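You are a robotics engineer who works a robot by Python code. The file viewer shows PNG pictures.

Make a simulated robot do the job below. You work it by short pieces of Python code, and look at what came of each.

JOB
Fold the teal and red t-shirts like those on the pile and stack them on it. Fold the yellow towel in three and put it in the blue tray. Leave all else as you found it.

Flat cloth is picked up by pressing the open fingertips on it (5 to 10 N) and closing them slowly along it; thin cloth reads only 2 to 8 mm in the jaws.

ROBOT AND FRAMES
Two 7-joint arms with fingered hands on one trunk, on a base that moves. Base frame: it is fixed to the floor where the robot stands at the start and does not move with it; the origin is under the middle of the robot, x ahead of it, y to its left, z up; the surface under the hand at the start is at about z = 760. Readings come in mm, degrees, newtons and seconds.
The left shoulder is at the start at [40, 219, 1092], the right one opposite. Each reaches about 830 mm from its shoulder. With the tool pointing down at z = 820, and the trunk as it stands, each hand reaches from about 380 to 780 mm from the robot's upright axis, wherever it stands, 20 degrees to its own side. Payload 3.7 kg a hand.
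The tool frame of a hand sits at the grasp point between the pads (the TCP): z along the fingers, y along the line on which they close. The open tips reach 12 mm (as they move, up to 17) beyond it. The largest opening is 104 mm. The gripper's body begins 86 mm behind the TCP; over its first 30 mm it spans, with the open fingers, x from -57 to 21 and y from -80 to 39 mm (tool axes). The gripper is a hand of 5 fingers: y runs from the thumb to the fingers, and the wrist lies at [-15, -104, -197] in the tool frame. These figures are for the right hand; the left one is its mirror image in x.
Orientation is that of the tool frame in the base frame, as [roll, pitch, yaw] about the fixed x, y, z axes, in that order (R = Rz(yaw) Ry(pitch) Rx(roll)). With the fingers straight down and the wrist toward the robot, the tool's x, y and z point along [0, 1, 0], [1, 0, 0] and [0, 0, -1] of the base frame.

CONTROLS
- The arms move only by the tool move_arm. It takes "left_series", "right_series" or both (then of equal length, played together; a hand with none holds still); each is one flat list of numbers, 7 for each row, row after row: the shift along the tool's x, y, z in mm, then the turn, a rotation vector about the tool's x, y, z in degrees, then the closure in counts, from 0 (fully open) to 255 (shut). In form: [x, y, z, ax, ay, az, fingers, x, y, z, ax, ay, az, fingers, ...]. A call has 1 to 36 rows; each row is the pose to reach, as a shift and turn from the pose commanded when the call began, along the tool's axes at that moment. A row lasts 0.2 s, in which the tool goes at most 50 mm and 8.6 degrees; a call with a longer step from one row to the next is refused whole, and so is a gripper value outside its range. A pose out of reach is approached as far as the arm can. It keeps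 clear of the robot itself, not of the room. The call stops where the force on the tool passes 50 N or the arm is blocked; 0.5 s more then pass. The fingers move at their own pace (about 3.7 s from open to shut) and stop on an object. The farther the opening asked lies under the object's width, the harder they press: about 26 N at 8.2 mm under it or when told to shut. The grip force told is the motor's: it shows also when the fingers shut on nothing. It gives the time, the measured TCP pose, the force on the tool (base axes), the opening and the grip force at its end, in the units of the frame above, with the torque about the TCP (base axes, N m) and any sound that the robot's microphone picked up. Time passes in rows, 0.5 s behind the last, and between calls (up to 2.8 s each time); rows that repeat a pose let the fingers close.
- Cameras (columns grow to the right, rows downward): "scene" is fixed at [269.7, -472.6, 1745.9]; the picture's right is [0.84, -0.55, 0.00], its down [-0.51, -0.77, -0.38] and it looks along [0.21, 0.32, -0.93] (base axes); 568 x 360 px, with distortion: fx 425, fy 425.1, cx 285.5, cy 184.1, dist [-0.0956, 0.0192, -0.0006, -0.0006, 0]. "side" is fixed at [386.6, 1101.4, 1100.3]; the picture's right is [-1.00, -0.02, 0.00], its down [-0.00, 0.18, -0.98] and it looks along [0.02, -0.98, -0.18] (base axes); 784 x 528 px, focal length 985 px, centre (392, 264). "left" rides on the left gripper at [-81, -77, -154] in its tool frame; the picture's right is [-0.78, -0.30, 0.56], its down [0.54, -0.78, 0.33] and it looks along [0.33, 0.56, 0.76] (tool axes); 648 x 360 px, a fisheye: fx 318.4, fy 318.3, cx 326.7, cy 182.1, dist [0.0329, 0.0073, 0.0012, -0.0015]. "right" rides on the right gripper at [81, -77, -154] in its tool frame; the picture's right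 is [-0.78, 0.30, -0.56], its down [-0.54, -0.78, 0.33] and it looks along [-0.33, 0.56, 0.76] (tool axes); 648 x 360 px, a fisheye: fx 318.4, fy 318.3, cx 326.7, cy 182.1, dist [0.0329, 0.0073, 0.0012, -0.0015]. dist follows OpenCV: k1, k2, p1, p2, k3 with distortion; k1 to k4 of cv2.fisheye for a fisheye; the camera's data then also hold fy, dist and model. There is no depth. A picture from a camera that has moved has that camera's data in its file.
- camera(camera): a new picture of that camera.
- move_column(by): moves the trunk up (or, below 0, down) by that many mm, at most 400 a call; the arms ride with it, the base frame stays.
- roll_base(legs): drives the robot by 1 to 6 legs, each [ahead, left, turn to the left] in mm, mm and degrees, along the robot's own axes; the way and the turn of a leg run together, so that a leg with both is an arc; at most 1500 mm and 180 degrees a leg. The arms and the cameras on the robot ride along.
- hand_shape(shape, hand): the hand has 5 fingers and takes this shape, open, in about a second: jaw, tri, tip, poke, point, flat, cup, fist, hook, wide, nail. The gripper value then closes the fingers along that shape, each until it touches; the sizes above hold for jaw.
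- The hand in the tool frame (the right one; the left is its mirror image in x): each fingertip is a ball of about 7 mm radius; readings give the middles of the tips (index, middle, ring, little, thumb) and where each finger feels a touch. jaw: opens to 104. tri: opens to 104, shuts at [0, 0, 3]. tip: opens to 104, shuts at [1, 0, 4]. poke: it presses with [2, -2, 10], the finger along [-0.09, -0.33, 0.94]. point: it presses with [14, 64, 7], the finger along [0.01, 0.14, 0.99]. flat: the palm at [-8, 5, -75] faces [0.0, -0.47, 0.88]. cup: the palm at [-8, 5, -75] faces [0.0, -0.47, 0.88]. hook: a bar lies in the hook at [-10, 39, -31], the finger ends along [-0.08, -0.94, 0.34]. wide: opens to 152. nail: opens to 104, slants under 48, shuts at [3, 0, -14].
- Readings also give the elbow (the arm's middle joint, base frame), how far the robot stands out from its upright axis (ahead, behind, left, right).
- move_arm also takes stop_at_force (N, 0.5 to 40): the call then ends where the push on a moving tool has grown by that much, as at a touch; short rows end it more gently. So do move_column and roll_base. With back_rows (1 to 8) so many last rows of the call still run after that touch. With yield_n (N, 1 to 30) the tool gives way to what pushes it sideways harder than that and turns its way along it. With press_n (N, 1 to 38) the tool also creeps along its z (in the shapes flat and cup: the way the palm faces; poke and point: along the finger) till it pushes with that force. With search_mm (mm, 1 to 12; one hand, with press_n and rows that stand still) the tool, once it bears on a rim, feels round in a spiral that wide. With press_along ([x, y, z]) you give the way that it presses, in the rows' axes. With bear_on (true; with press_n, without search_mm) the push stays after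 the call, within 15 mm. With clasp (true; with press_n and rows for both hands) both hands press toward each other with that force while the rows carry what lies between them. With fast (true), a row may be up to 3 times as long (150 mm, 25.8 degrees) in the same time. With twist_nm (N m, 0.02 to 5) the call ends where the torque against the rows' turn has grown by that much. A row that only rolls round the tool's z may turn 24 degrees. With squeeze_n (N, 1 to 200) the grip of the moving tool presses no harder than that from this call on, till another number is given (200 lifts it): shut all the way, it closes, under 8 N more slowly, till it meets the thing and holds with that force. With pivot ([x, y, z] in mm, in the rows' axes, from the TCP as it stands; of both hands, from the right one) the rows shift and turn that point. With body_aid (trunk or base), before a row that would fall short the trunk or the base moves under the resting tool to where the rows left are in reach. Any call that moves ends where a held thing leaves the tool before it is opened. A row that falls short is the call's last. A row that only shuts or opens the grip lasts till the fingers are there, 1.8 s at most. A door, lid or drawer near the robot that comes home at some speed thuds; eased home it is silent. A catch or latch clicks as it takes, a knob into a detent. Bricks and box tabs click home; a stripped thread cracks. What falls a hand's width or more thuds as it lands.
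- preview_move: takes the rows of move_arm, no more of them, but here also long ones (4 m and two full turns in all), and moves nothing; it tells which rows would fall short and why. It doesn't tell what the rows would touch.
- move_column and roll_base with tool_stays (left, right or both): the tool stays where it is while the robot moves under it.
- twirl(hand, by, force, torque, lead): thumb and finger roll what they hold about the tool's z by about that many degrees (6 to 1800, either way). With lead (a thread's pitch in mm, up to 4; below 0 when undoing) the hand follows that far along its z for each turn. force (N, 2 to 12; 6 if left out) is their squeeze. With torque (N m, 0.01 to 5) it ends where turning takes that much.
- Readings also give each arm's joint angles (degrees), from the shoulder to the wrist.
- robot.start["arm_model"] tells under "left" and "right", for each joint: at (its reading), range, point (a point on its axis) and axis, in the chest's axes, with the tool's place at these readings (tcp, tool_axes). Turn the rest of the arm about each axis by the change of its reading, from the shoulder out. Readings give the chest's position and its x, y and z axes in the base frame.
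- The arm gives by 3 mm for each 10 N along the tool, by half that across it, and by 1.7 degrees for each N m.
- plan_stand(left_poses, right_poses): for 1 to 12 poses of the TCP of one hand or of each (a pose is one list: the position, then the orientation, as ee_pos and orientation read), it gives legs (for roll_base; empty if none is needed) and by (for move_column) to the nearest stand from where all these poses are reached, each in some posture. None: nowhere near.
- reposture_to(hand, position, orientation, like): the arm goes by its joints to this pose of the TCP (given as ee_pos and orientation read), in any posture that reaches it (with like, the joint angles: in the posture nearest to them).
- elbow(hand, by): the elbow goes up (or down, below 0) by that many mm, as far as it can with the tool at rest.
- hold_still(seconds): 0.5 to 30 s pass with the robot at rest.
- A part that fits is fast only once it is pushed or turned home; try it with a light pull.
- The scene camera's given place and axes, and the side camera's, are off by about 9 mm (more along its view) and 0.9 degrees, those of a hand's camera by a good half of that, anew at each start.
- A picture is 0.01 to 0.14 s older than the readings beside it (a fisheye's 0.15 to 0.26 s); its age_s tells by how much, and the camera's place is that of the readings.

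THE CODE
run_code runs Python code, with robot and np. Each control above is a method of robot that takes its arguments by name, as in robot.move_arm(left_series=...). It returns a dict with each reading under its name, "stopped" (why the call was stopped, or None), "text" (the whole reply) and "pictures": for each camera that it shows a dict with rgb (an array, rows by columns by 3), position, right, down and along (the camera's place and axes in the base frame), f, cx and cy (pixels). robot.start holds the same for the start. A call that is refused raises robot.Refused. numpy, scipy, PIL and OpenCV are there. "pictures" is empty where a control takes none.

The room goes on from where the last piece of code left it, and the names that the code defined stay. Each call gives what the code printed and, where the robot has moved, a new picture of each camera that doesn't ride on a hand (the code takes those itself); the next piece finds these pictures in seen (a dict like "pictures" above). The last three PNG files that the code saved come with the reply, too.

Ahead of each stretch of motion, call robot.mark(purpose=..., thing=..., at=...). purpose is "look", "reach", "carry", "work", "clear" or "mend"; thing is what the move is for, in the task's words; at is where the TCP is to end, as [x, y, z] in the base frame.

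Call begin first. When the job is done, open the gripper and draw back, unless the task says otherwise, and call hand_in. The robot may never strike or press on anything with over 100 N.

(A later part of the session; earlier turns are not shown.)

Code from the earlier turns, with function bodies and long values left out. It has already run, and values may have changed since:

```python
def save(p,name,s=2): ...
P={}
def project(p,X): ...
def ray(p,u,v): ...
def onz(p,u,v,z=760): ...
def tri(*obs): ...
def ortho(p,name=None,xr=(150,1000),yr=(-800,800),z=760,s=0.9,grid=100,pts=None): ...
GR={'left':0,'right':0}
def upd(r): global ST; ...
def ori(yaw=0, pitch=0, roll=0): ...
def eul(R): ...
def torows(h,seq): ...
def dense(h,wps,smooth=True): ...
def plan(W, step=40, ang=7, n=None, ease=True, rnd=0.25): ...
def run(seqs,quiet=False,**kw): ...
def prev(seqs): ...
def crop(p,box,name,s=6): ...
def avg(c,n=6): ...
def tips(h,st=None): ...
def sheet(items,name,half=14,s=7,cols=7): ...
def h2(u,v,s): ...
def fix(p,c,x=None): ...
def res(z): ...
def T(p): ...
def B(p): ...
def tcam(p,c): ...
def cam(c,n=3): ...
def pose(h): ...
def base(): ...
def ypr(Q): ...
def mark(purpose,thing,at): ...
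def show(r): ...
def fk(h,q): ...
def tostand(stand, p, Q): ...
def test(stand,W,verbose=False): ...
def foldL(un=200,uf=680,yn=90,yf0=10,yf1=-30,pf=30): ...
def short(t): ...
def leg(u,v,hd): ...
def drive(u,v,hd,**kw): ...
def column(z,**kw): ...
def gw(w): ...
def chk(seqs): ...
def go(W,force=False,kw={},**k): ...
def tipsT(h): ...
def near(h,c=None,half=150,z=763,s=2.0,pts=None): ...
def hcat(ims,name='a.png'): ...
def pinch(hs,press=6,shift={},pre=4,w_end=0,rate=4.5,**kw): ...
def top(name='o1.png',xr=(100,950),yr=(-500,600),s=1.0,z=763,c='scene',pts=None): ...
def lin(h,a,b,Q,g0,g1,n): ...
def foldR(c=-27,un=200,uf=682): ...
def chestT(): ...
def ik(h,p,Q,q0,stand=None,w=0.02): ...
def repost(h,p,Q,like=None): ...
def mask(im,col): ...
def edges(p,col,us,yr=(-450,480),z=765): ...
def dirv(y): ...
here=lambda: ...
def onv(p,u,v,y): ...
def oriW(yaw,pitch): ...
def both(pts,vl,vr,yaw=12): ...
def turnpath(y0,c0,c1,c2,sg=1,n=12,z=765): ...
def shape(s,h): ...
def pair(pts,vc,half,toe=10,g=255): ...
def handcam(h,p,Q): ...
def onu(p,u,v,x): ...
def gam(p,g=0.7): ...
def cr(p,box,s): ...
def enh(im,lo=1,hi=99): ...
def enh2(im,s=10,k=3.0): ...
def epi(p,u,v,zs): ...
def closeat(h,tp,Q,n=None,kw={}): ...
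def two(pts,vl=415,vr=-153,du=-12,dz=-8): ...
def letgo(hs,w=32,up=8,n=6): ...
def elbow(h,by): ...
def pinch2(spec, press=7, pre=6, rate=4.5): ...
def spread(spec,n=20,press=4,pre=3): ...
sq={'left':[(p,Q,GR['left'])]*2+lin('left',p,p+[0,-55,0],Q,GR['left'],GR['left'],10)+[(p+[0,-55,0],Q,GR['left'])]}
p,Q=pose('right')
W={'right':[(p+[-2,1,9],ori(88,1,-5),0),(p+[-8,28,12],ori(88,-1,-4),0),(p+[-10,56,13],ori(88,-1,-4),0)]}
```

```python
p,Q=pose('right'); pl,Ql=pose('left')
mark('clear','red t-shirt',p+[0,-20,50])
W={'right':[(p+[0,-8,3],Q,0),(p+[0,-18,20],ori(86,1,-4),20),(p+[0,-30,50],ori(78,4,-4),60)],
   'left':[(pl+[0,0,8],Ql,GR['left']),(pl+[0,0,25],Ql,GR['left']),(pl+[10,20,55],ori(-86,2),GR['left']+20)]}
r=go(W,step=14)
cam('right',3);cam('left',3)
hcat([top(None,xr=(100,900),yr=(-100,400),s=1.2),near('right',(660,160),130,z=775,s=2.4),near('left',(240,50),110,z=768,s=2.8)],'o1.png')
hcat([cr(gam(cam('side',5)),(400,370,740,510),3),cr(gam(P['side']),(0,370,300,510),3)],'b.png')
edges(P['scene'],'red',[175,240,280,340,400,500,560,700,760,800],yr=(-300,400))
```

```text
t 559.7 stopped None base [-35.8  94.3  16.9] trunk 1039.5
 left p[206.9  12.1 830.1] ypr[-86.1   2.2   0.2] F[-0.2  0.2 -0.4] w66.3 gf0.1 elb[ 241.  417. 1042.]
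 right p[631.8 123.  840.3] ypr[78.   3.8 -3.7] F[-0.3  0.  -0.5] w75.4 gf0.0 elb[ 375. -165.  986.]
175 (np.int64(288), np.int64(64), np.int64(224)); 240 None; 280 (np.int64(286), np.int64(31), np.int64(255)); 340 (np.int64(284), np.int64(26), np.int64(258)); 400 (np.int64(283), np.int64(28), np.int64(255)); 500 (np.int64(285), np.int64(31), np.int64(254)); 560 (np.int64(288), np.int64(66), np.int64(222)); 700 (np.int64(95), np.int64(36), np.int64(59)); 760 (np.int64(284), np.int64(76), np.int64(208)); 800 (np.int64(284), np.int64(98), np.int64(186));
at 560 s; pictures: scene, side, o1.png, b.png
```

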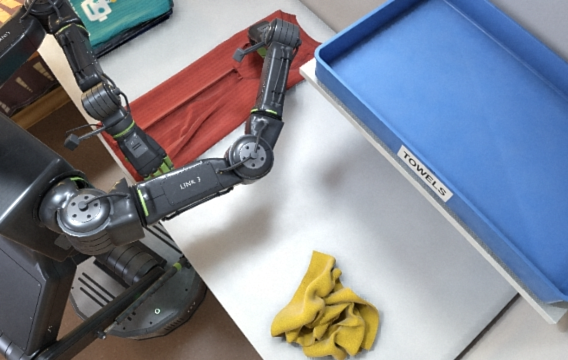

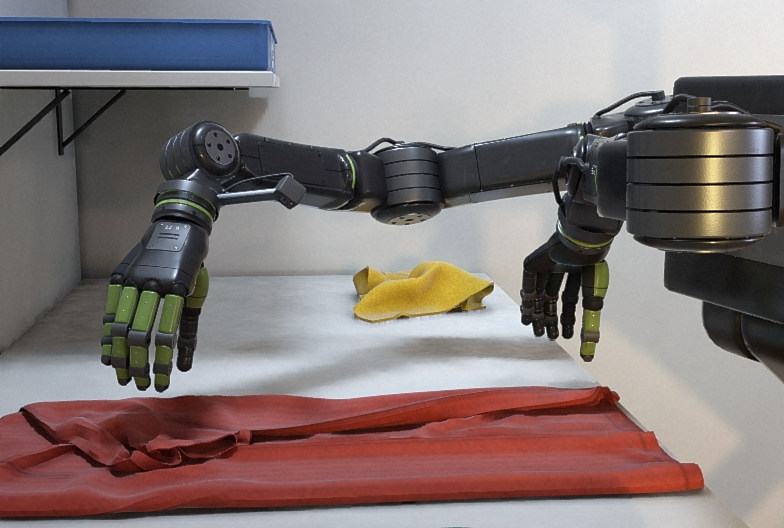

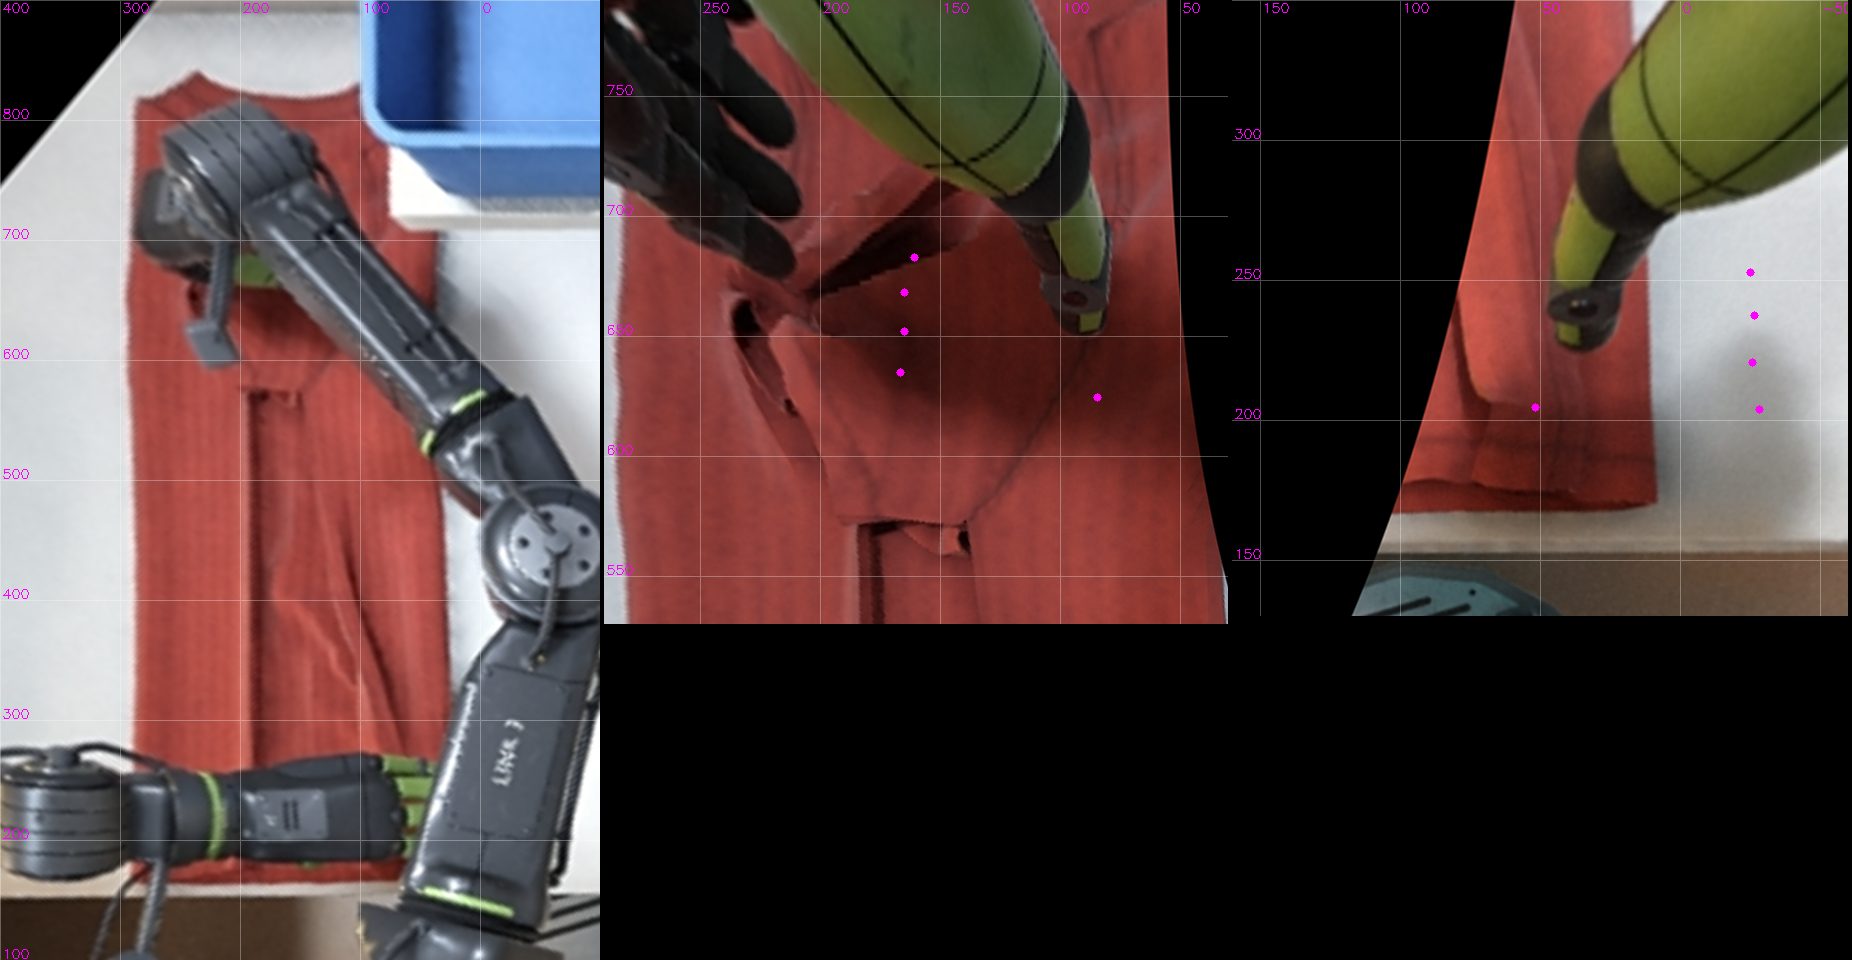

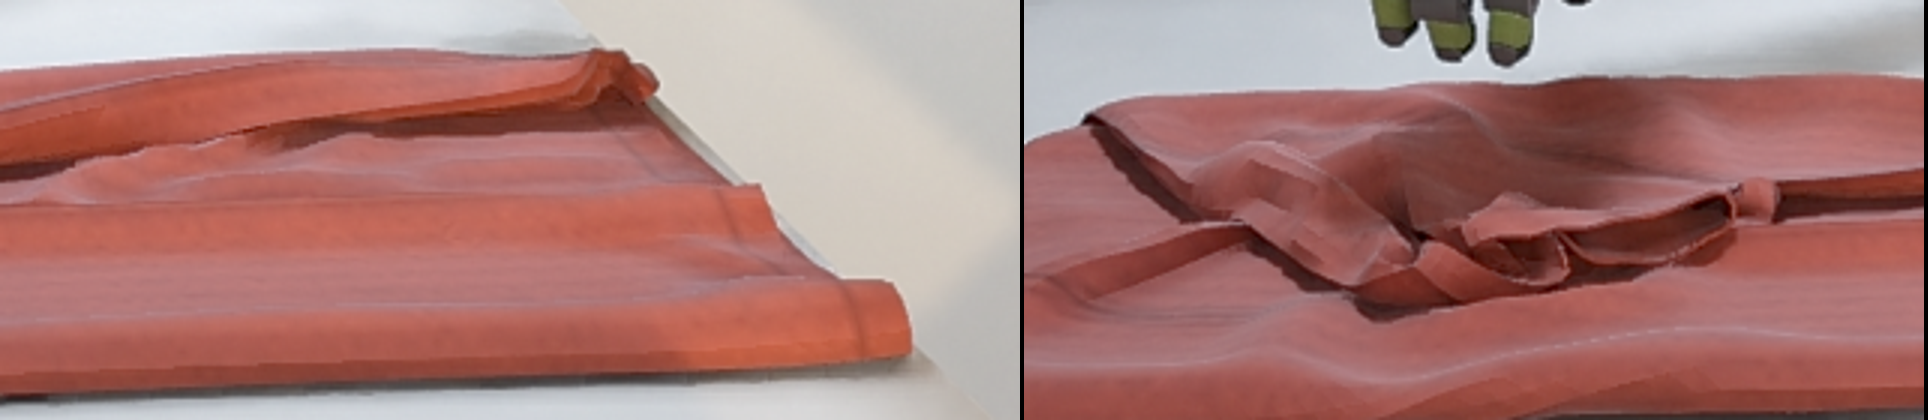

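```python
S=(45,158,0,1040)
print(short(test(S,{'left':[((778,262,780),oriW(-12,2.5))],'right':[((778,58,780),oriW(12,2.5))]})))
pl,Ql=tostand(S,(715,262,850),oriW(-12,10)); pr,Qr=tostand(S,(715,58,850),oriW(12,10))
print(pl,ypr(Ql),pr,ypr(Qr))
W={'left':[((290,130,875),ori(-62,6),gw(55)),((450,310,875),ori(-22,9),gw(48)),(pl,Ql,gw(44))],
   'right':[((628,135,850),ori(64,5,-2),gw(62)),((626,165,852),ori(44,8,0),gw(50)),(pr,Qr,gw(44))]}
sq=plan(W,step=45,ang=8); ok=chk(sq); print(ok,len(sq['left']))
if ok:
    mark('reach','red t-shirt shoulders',(715,160,850))
    r=run(sq)
    if not r.get('stopped'): r=drive(45,158,0)
    cam('right',4);cam('left',4)
    hcat([near('left',(770,250),110,z=765,s=3.5),near('right',(770,70),110,z=765,s=3.5)],'o1.png')
    hcat([cr(gam(P['left']),(0,0,648,360),1.4),cr(gam(P['right']),(0,0,648,360),1.4)],'h.png')
    edges(cam('scene'),'red',[175,200,240,280,340,400,500,560,700,760,800],yr=(-300,400))
```

```text
ok
[575.  388.6 849.5] [4.7 9.8 2.1] [634.3 193.4 849.5] [29.1  9.8 -2.1]
True 14
t 563.5 stopped None base [-35.8  94.3  16.9] trunk 1038.0
 left p[573.8 390.  846.8] ypr[4.7 9.4 1.8] F[-0.4  0.2 -0.7] w43.7 gf0.1 elb[ 178.  527. 1038.]
 right p[634.3 194.4 850.2] ypr[28.9 10.  -2.1] F[-0.6 -0.3  0.1] w45.0 gf0.1 elb[ 379. -137.  987.]
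t 565.5 stopped None base [ 46.5 156.8  -0.5] trunk 1037.9
 left p[714.2 263.4 846.7] ypr[-12.3   9.4   1.8] F[-0.  -0.1 -0.2] w43.7 gf0.1 elb[ 375.  510. 1038.]
 right p[714.9  57.6 849.7] ypr[12.   9.8 -2.1] F[-0.6 -0.6 -0.3] w45.0 gf0.0 elb[ 375. -184.  987.]
175 (np.int64(288), np.int64(101), np.int64(187)); 200 (np.int64(287), np.int64(94), np.int64(193)); 240 (np.int64(286), np.int64(72), np.int64(214)); 280 (np.int64(286), np.int64(51), np.int64(235)); 340 (np.int64(284), np.int64(25), np.int64(259)); 400 (np.int64(283), np.int64(28), np.int64(255)); 500 (np.int64(285), np.int64(34), np.int64(251)); 560 (np.int64(288), np.int64(96), np.int64(192)); 700 (np.int64(288), np.int64(34), np.int64(254)); 760 (np.int64(287), np.int64(77), np.int64(210)); 800 (np.int64(284), np.int64(213), np.int64(71));
at 565 s; pictures: scene, side, o1.png, h.png
```

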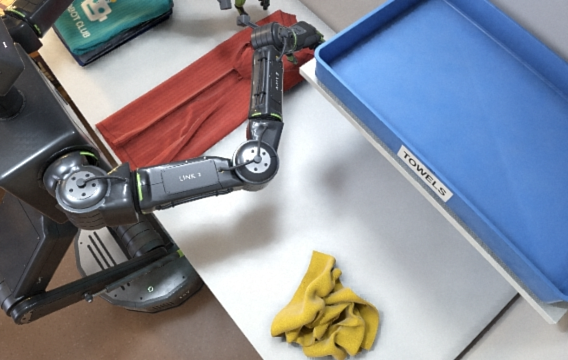

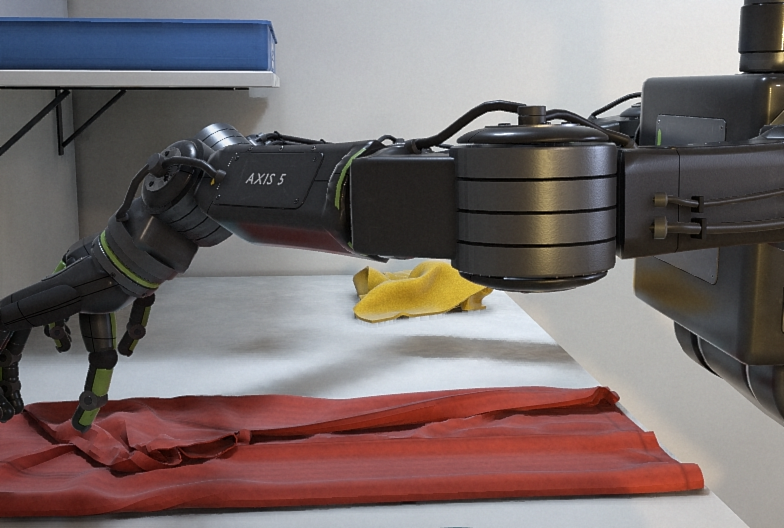

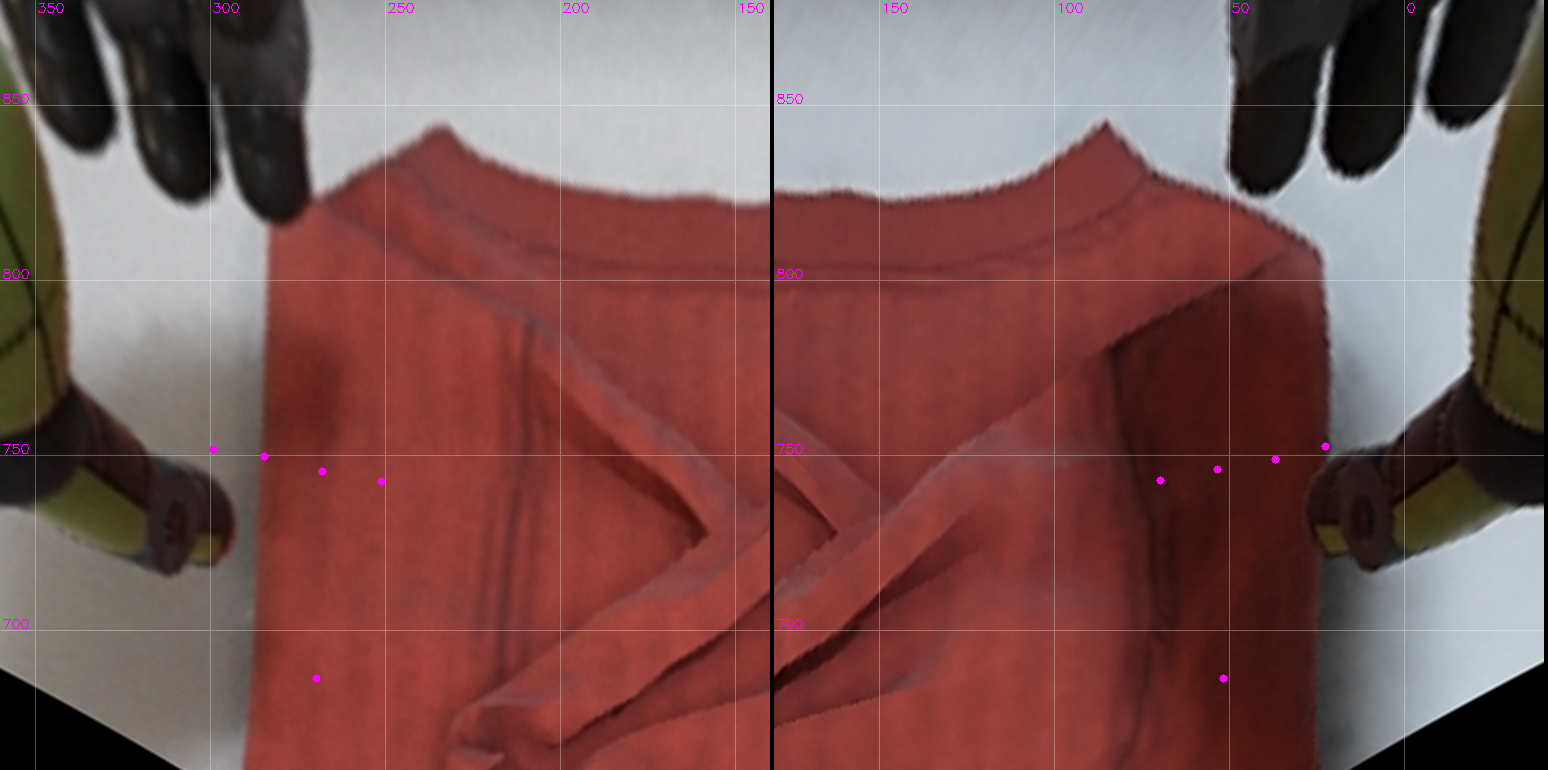

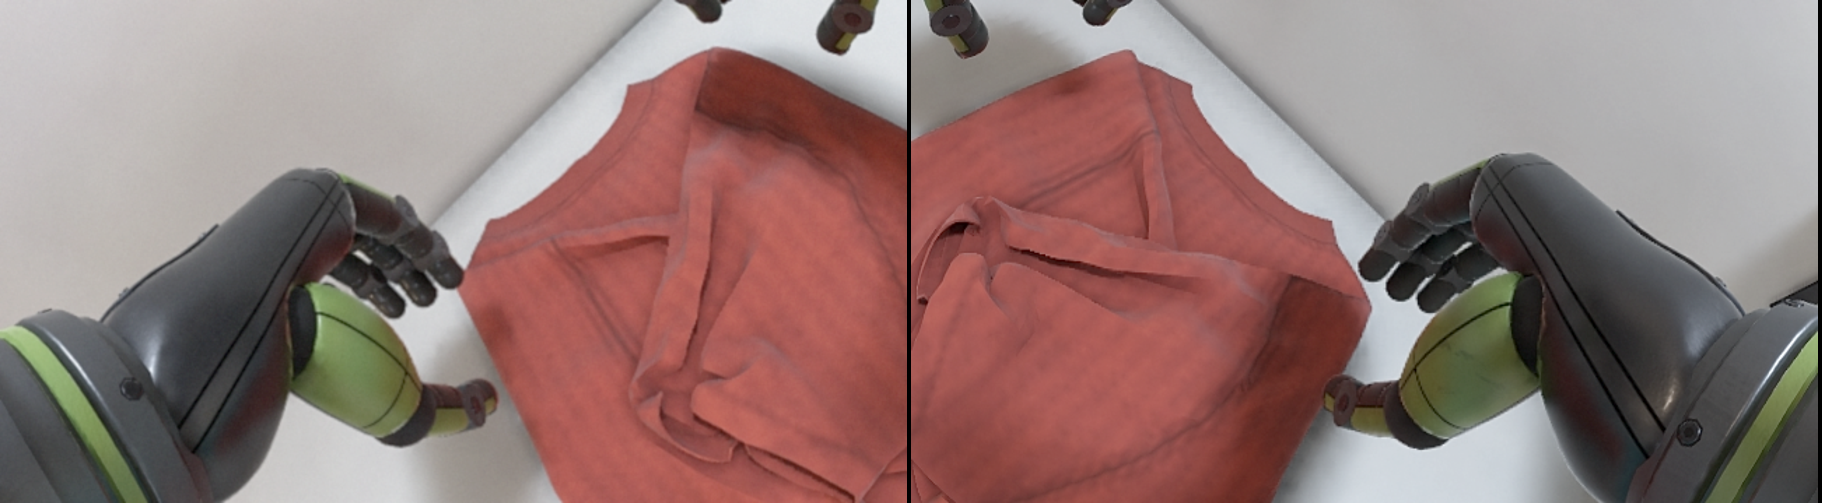

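```python
mark('reach','red t-shirt shoulders',(782,154,780))
W={'left':[((775,261,818),oriW(-12,4),gw(44)),((785,260,798),oriW(-12,2.5),gw(44)),((785,260,781),oriW(-12,2.5),gw(44))],
   'right':[((771,49,820),oriW(12,4),gw(44)),((780,47,800),oriW(12,2.5),gw(44)),((780,47,781),oriW(12,2.5),gw(44))]}
r=go(W,step=22,rnd=0.15)
mark('work','red t-shirt shoulders',(782,154,775))
r=pinch2({'left':(0,0,0),'right':(0,0,0)},press=8)
cam('right',3);cam('left',3)
hcat([cr(gam(P['left']),(220,40,600,360),2.3),cr(gam(P['right']),(50,40,430,360),2.3)],'h.png')
```

```text
t 567.3 stopped None base [ 46.5 156.8  -0.5] trunk 1037.9
 left p[785.7 260.1 780.7] ypr[-11.8   2.5   0.3] F[-0.3  0.2  0.1] w43.7 gf0.1 elb[ 401.  401. 1001.]
 right p[780.9  46.4 781.1] ypr[11.9  2.4 -0.7] F[-0.5 -0.   0.1] w45.0 gf0.0 elb[397. -95. 980.]
t 574.0 stopped None base [ 46.6 156.8  -0.5] trunk 1038.0
 left p[786.8 259.1 773.8] ypr[-11.9   2.9   0.4] F[-1.   1.   8.5] w7.5 gf25.7 elb[401. 392. 996.]
 right p[781.4  46.8 775.1] ypr[12.   2.9 -0.7] F[-0.2 -0.9  7.9] w7.3 gf25.9 elb[396. -91. 976.]
at 574 s; pictures: scene, side, h.png
```

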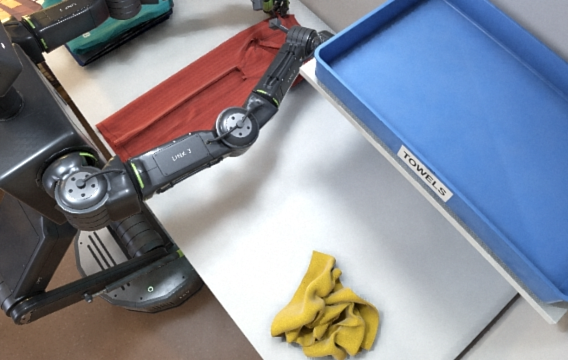

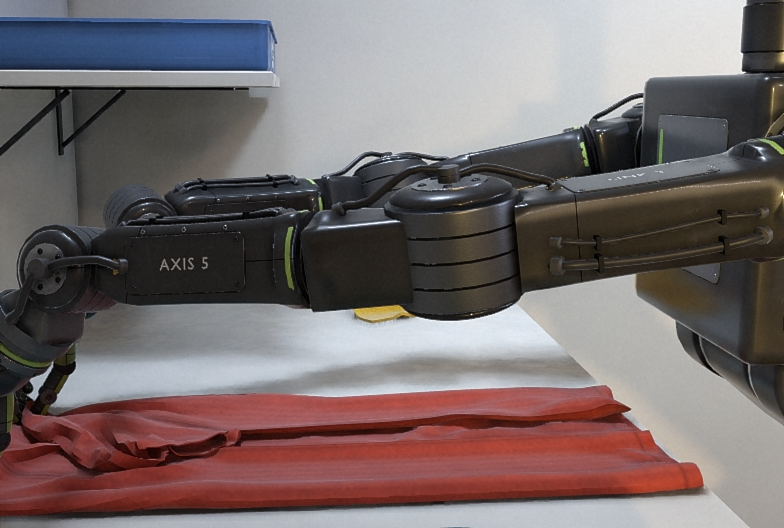

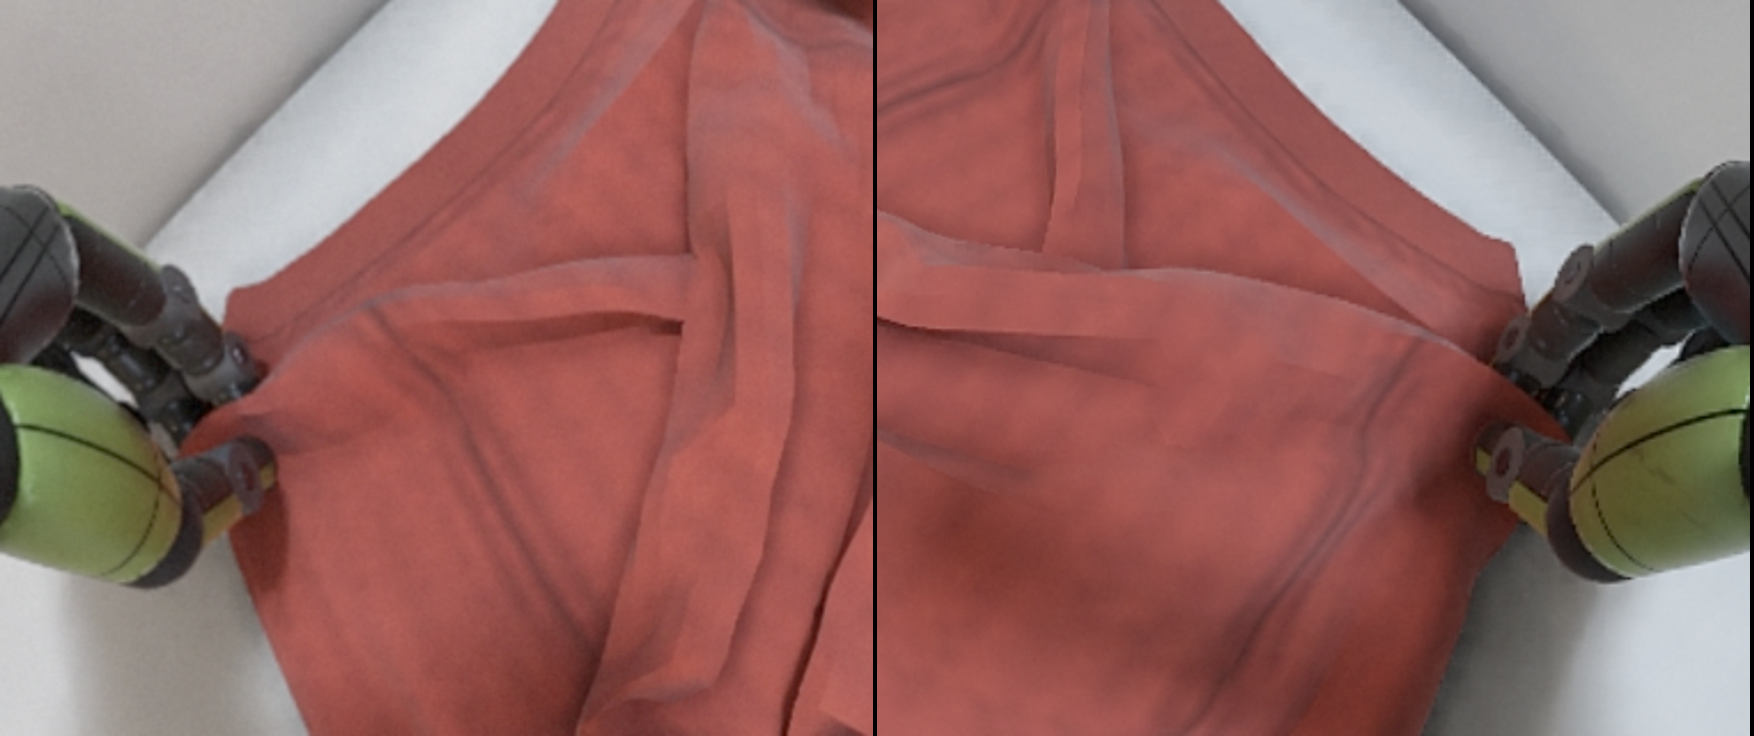

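```python
mark('work','red t-shirt half fold',(385,154,960))
vl,vr=260,47
r=go(both([(778,0,825,8),(728,0,895,20),(638,0,958,35)],vl,vr),step=35,ang=6) if False else None
W=both([(778,0,825,8),(728,0,895,20),(638,0,958,35)],vl,vr)
W={h:[(p,Q,255) for p,Q in w] for h,w in W.items()}
r=go(W,step=35,ang=6)
if not r.get('stopped'): r=drive(-208,156,0)
top('o1.png',xr=(100,900),yr=(-100,450),s=1.2)
cam('right',3);cam('left',3)
hcat([cr(gam(P['left']),(0,0,648,360),1.4),cr(gam(P['right']),(0,0,648,360),1.4)],'h.png')
```

```text
t 576.3 stopped None base [ 46.5 156.8  -0.5] trunk 1038.5
 left p[638.4 260.5 953.3] ypr[-14.5  33.8   8.2] F[ 0.1 -0.2 -1.4] w6.5 gf26.5 elb[ 339.  571. 1050.]
 right p[638.6  47.4 952.8] ypr[14.4 33.9 -8.1] F[-1.5 -0.   0.8] w4.4 gf26.0 elb[ 335. -252.  986.]
t 578.9 stopped None base [-206.   155.4    0.1] trunk 1038.2
 left p[384.  261.2 953.7] ypr[-14.2  33.8   8.2] F[ 0.2  0.1 -1. ] w6.5 gf26.2 elb[  83.  570. 1050.]
 right p[385.1  47.6 953.7] ypr[14.8 33.7 -8.1] F[-1.6  0.1  0.6] w4.4 gf26.2 elb[  84. -254.  987.]
at 579 s; pictures: scene, side, o1.png, h.png
```

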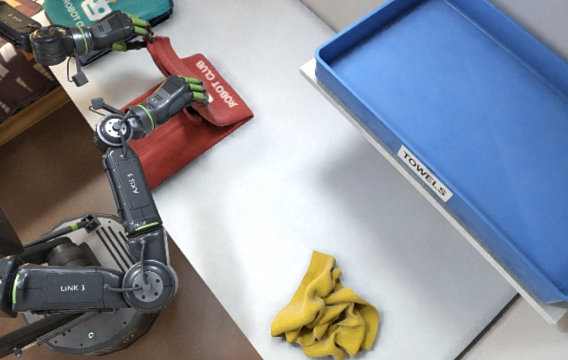

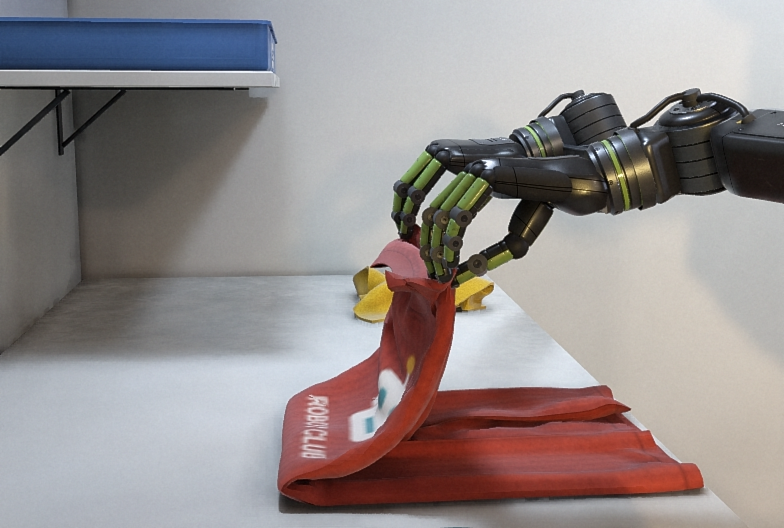

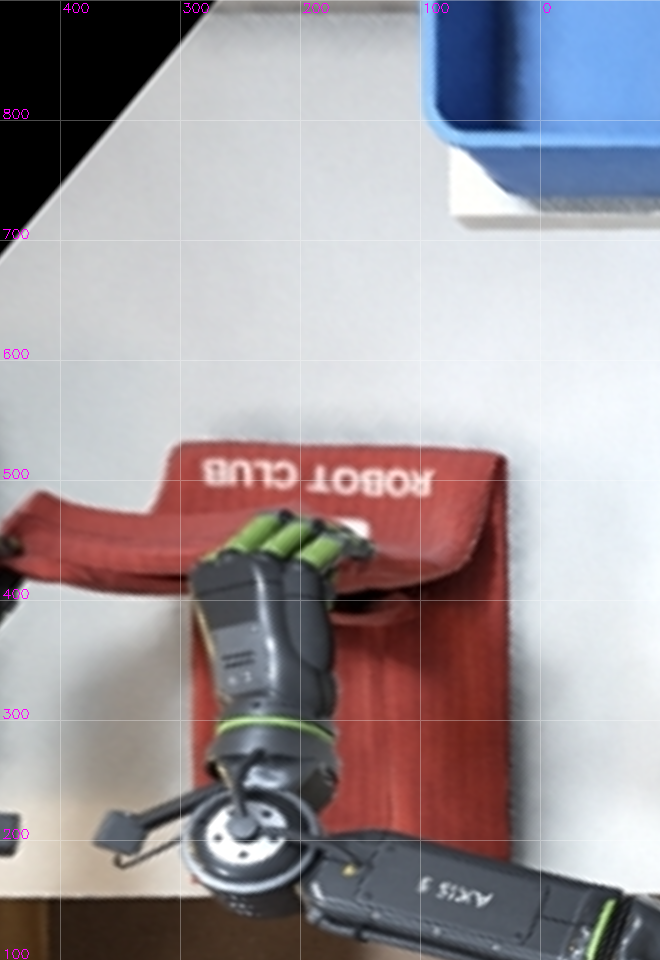

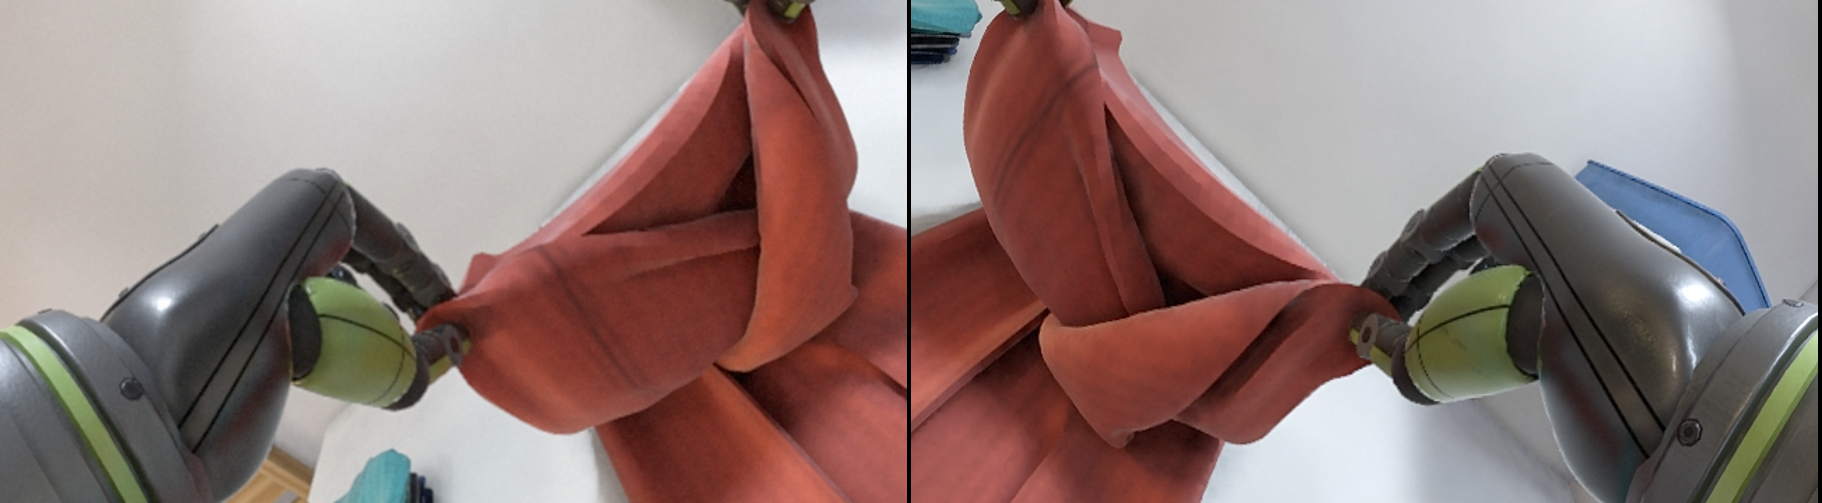

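```python
mark('work','red t-shirt half fold',(229,153,805))
W=both([(320,0,915,40),(262,-1,860,47),(230,-2,806,52)],261,46)
W={h:[(p,Q,255) for p,Q in w] for h,w in W.items()}
r=go(W,step=22,ang=5)
top('o1.png',xr=(100,600),yr=(-100,450),s=1.8)
cam('right',3);cam('left',3)
hcat([cr(gam(P['left']),(0,0,648,360),1.4),cr(gam(P['right']),(0,0,648,360),1.4)],'h.png')
```

```text
t 582.9 stopped None base [-206.2  155.3    0.1] trunk 1038.3
 left p[231.2 259.3 805.9] ypr[-18.8  50.3  14.6] F[ 0.3 -0.8 -0.8] w6.5 gf25.8 elb[ 47. 578. 921.]
 right p[230.5  43.7 805.5] ypr[ 19.   50.3 -14.8] F[-1.8  0.   1.7] w4.4 gf25.8 elb[  -8. -284.  874.]
at 586 s; pictures: scene, side, o1.png, h.png
```

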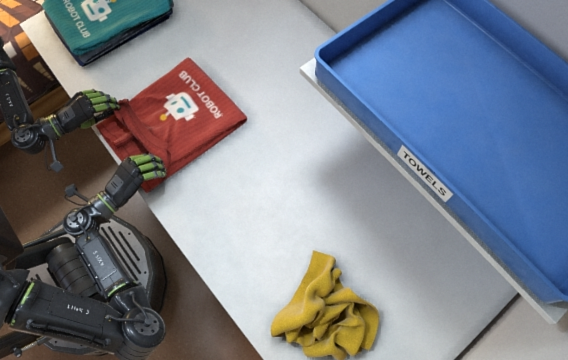

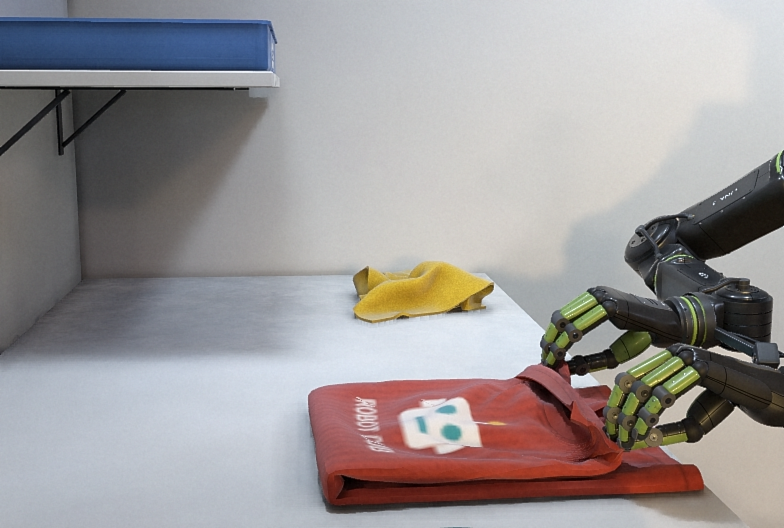

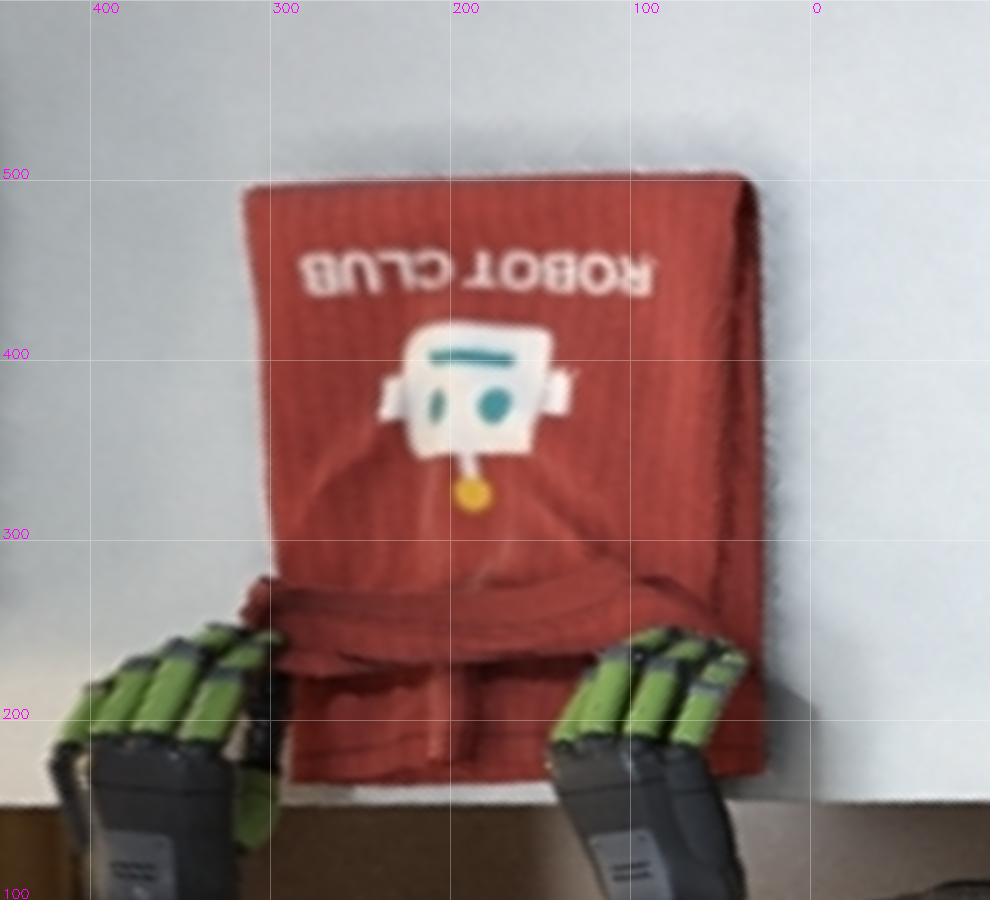

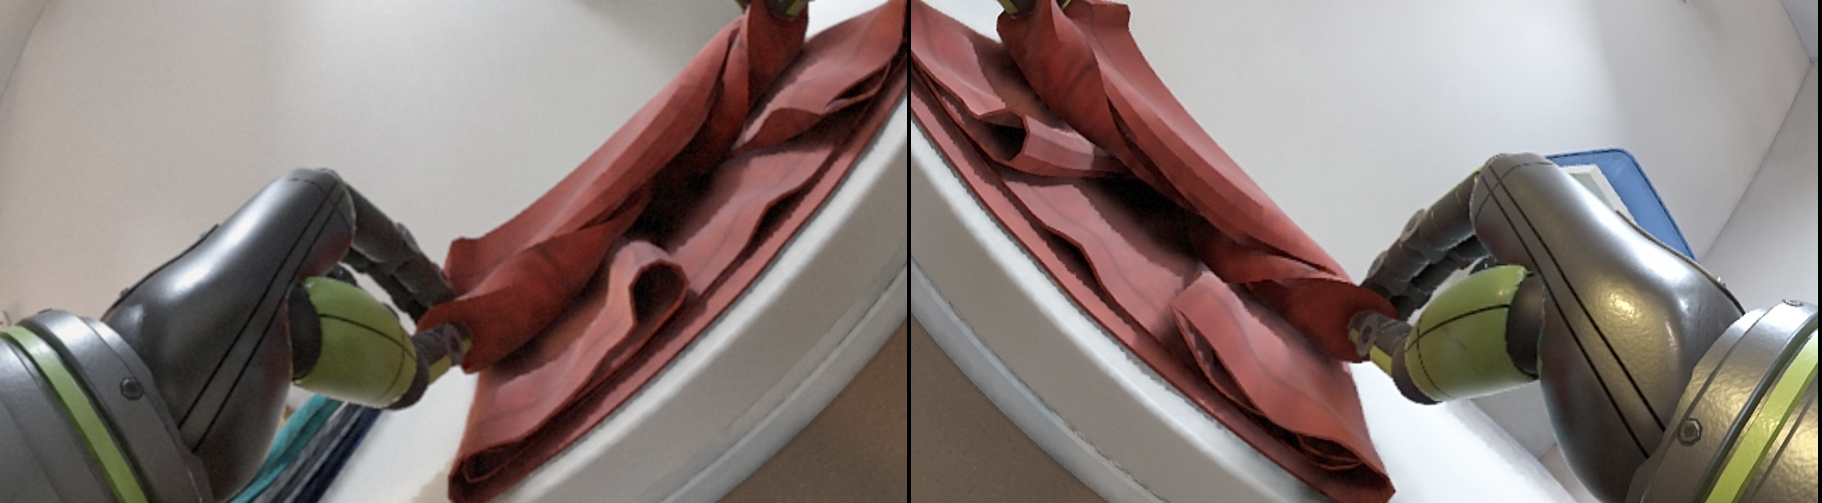

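```python
mark('clear','red t-shirt',(180,153,815))
sq={h:lin(h,pose(h)[0],pose(h)[0]+[-6,0,7],pose(h)[1],230,gw(32),6) for h in ('left','right')}
r=run(sq,quiet=True)
r=drive(-255,155,0)
cam('right',3);cam('left',3)
hcat([cr(gam(P['left']),(0,0,648,360),1.4),cr(gam(P['right']),(0,0,648,360),1.4)],'h.png')
top('o1.png',xr=(100,600),yr=(-100,450),s=1.8,z=780)
```

```text
t 588.9 stopped None base [-252.3  154.3    0.2] trunk 1038.3
 left p[176.3 258.  813.9] ypr[-18.8  50.4  14.5] F[ 0.2 -0.1 -0.9] w31.5 gf0.0 elb[ -2. 578. 921.]
 right p[175.6  42.8 813.3] ypr[ 18.8  50.5 -14.7] F[-2.2 -0.6  1.5] w31.7 gf0.1 elb[ -58. -285.  874.]
at 589 s; pictures: scene, side, h.png, o1.png
```

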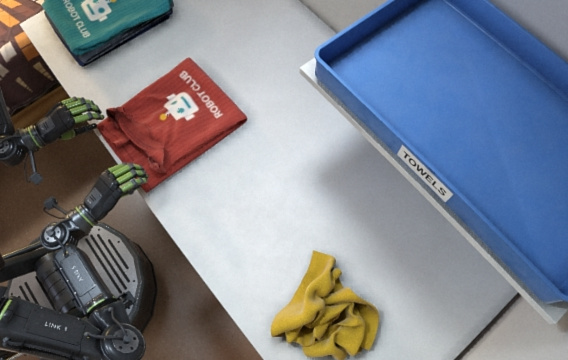

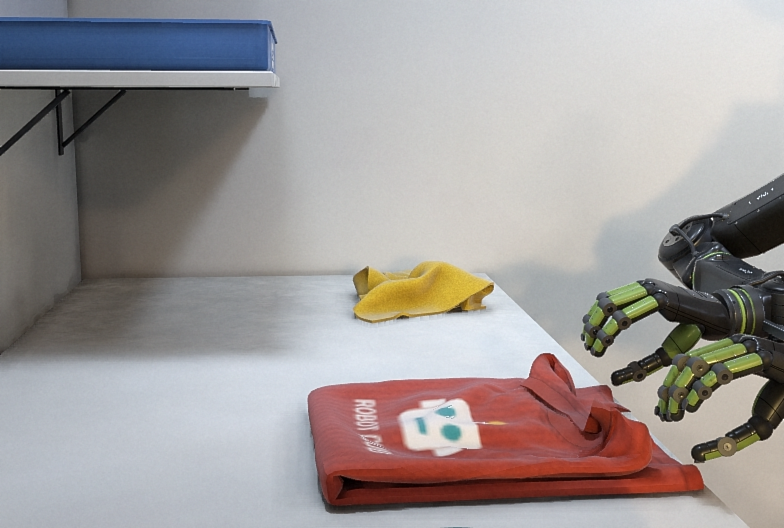

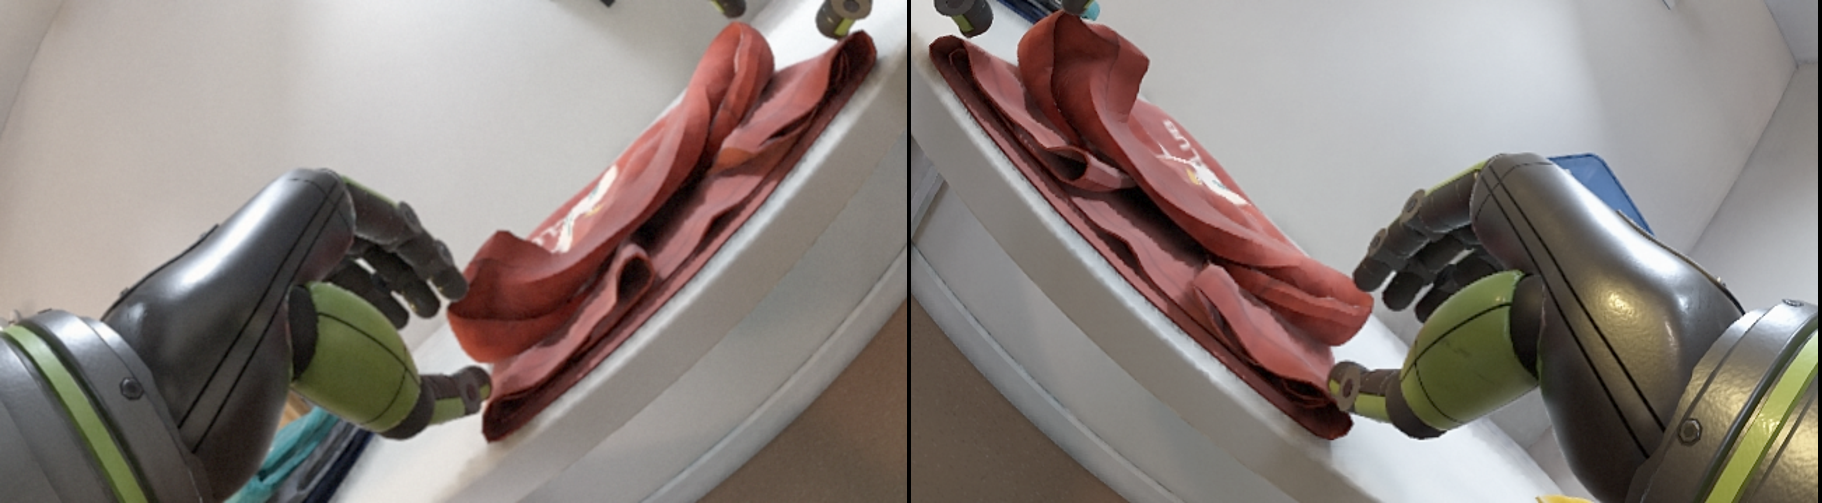

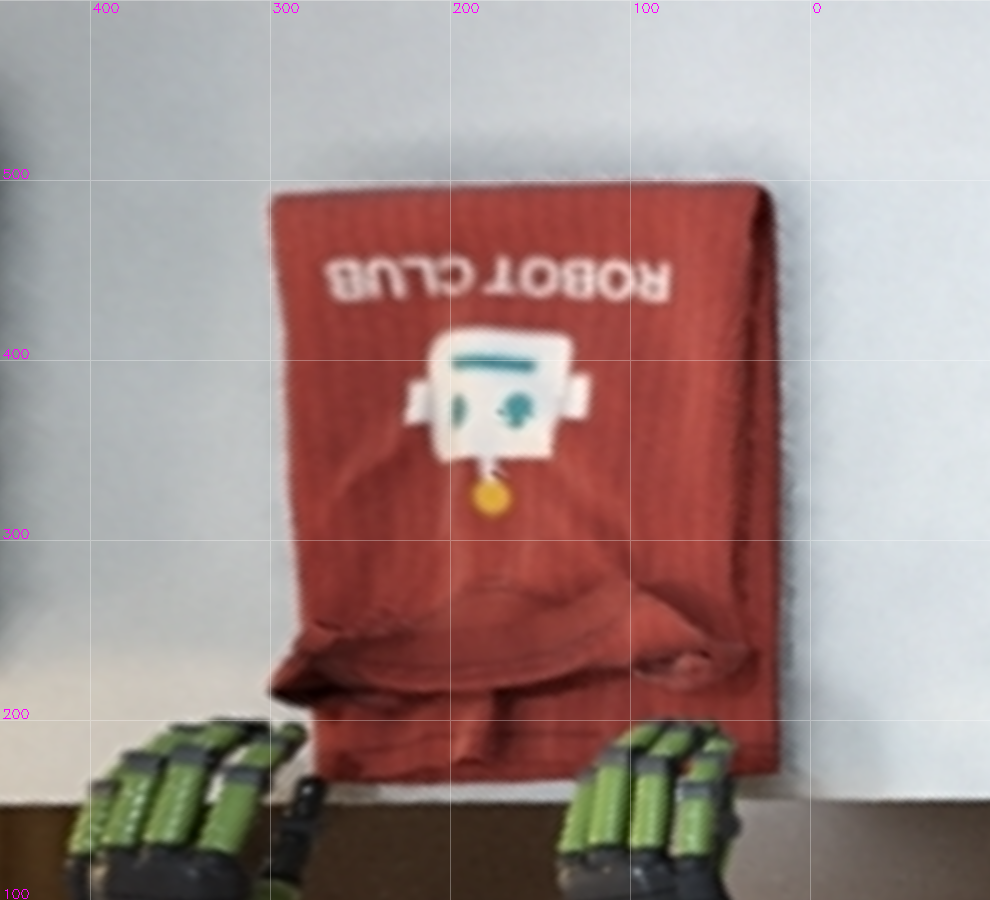

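```python
mark('reach','red t-shirt collar',(298,155,795))
W={'left':[((182,255,850),oriW(-13,42),200),((245,238,862),ori(-20,18,4),225),((288,228,835),ori(-20,1),236),((290,228,797),ori(-20,-1.5),236)],
   'right':[((182,46,850),oriW(13,42),200),((250,70,862),ori(20,18,-4),225),((300,84,835),ori(20,1),236),((302,84,797),ori(20,-1.5),236)]}
r=go(W,step=30,ang=7,rnd=0.18)
cam('right',3);cam('left',3)
hcat([cr(gam(P['left']),(220,40,600,360),2.3),cr(gam(P['right']),(50,40,430,360),2.3)],'h.png')
```

```text
t 591.8 stopped None base [-252.5  154.3    0.2] trunk 1038.1
 left p[289.9 227.9 796.2] ypr[-19.9  -1.8   0. ] F[-0.4  0.6 -0.4] w8.8 gf0.0 elb[  59.  533. 1016.]
 right p[302.9  84.  795.8] ypr[19.9 -1.5 -0.1] F[-0.1  0.  -0.1] w7.0 gf0.0 elb[  56. -209.  956.]
at 594 s; pictures: scene, side, h.png
```

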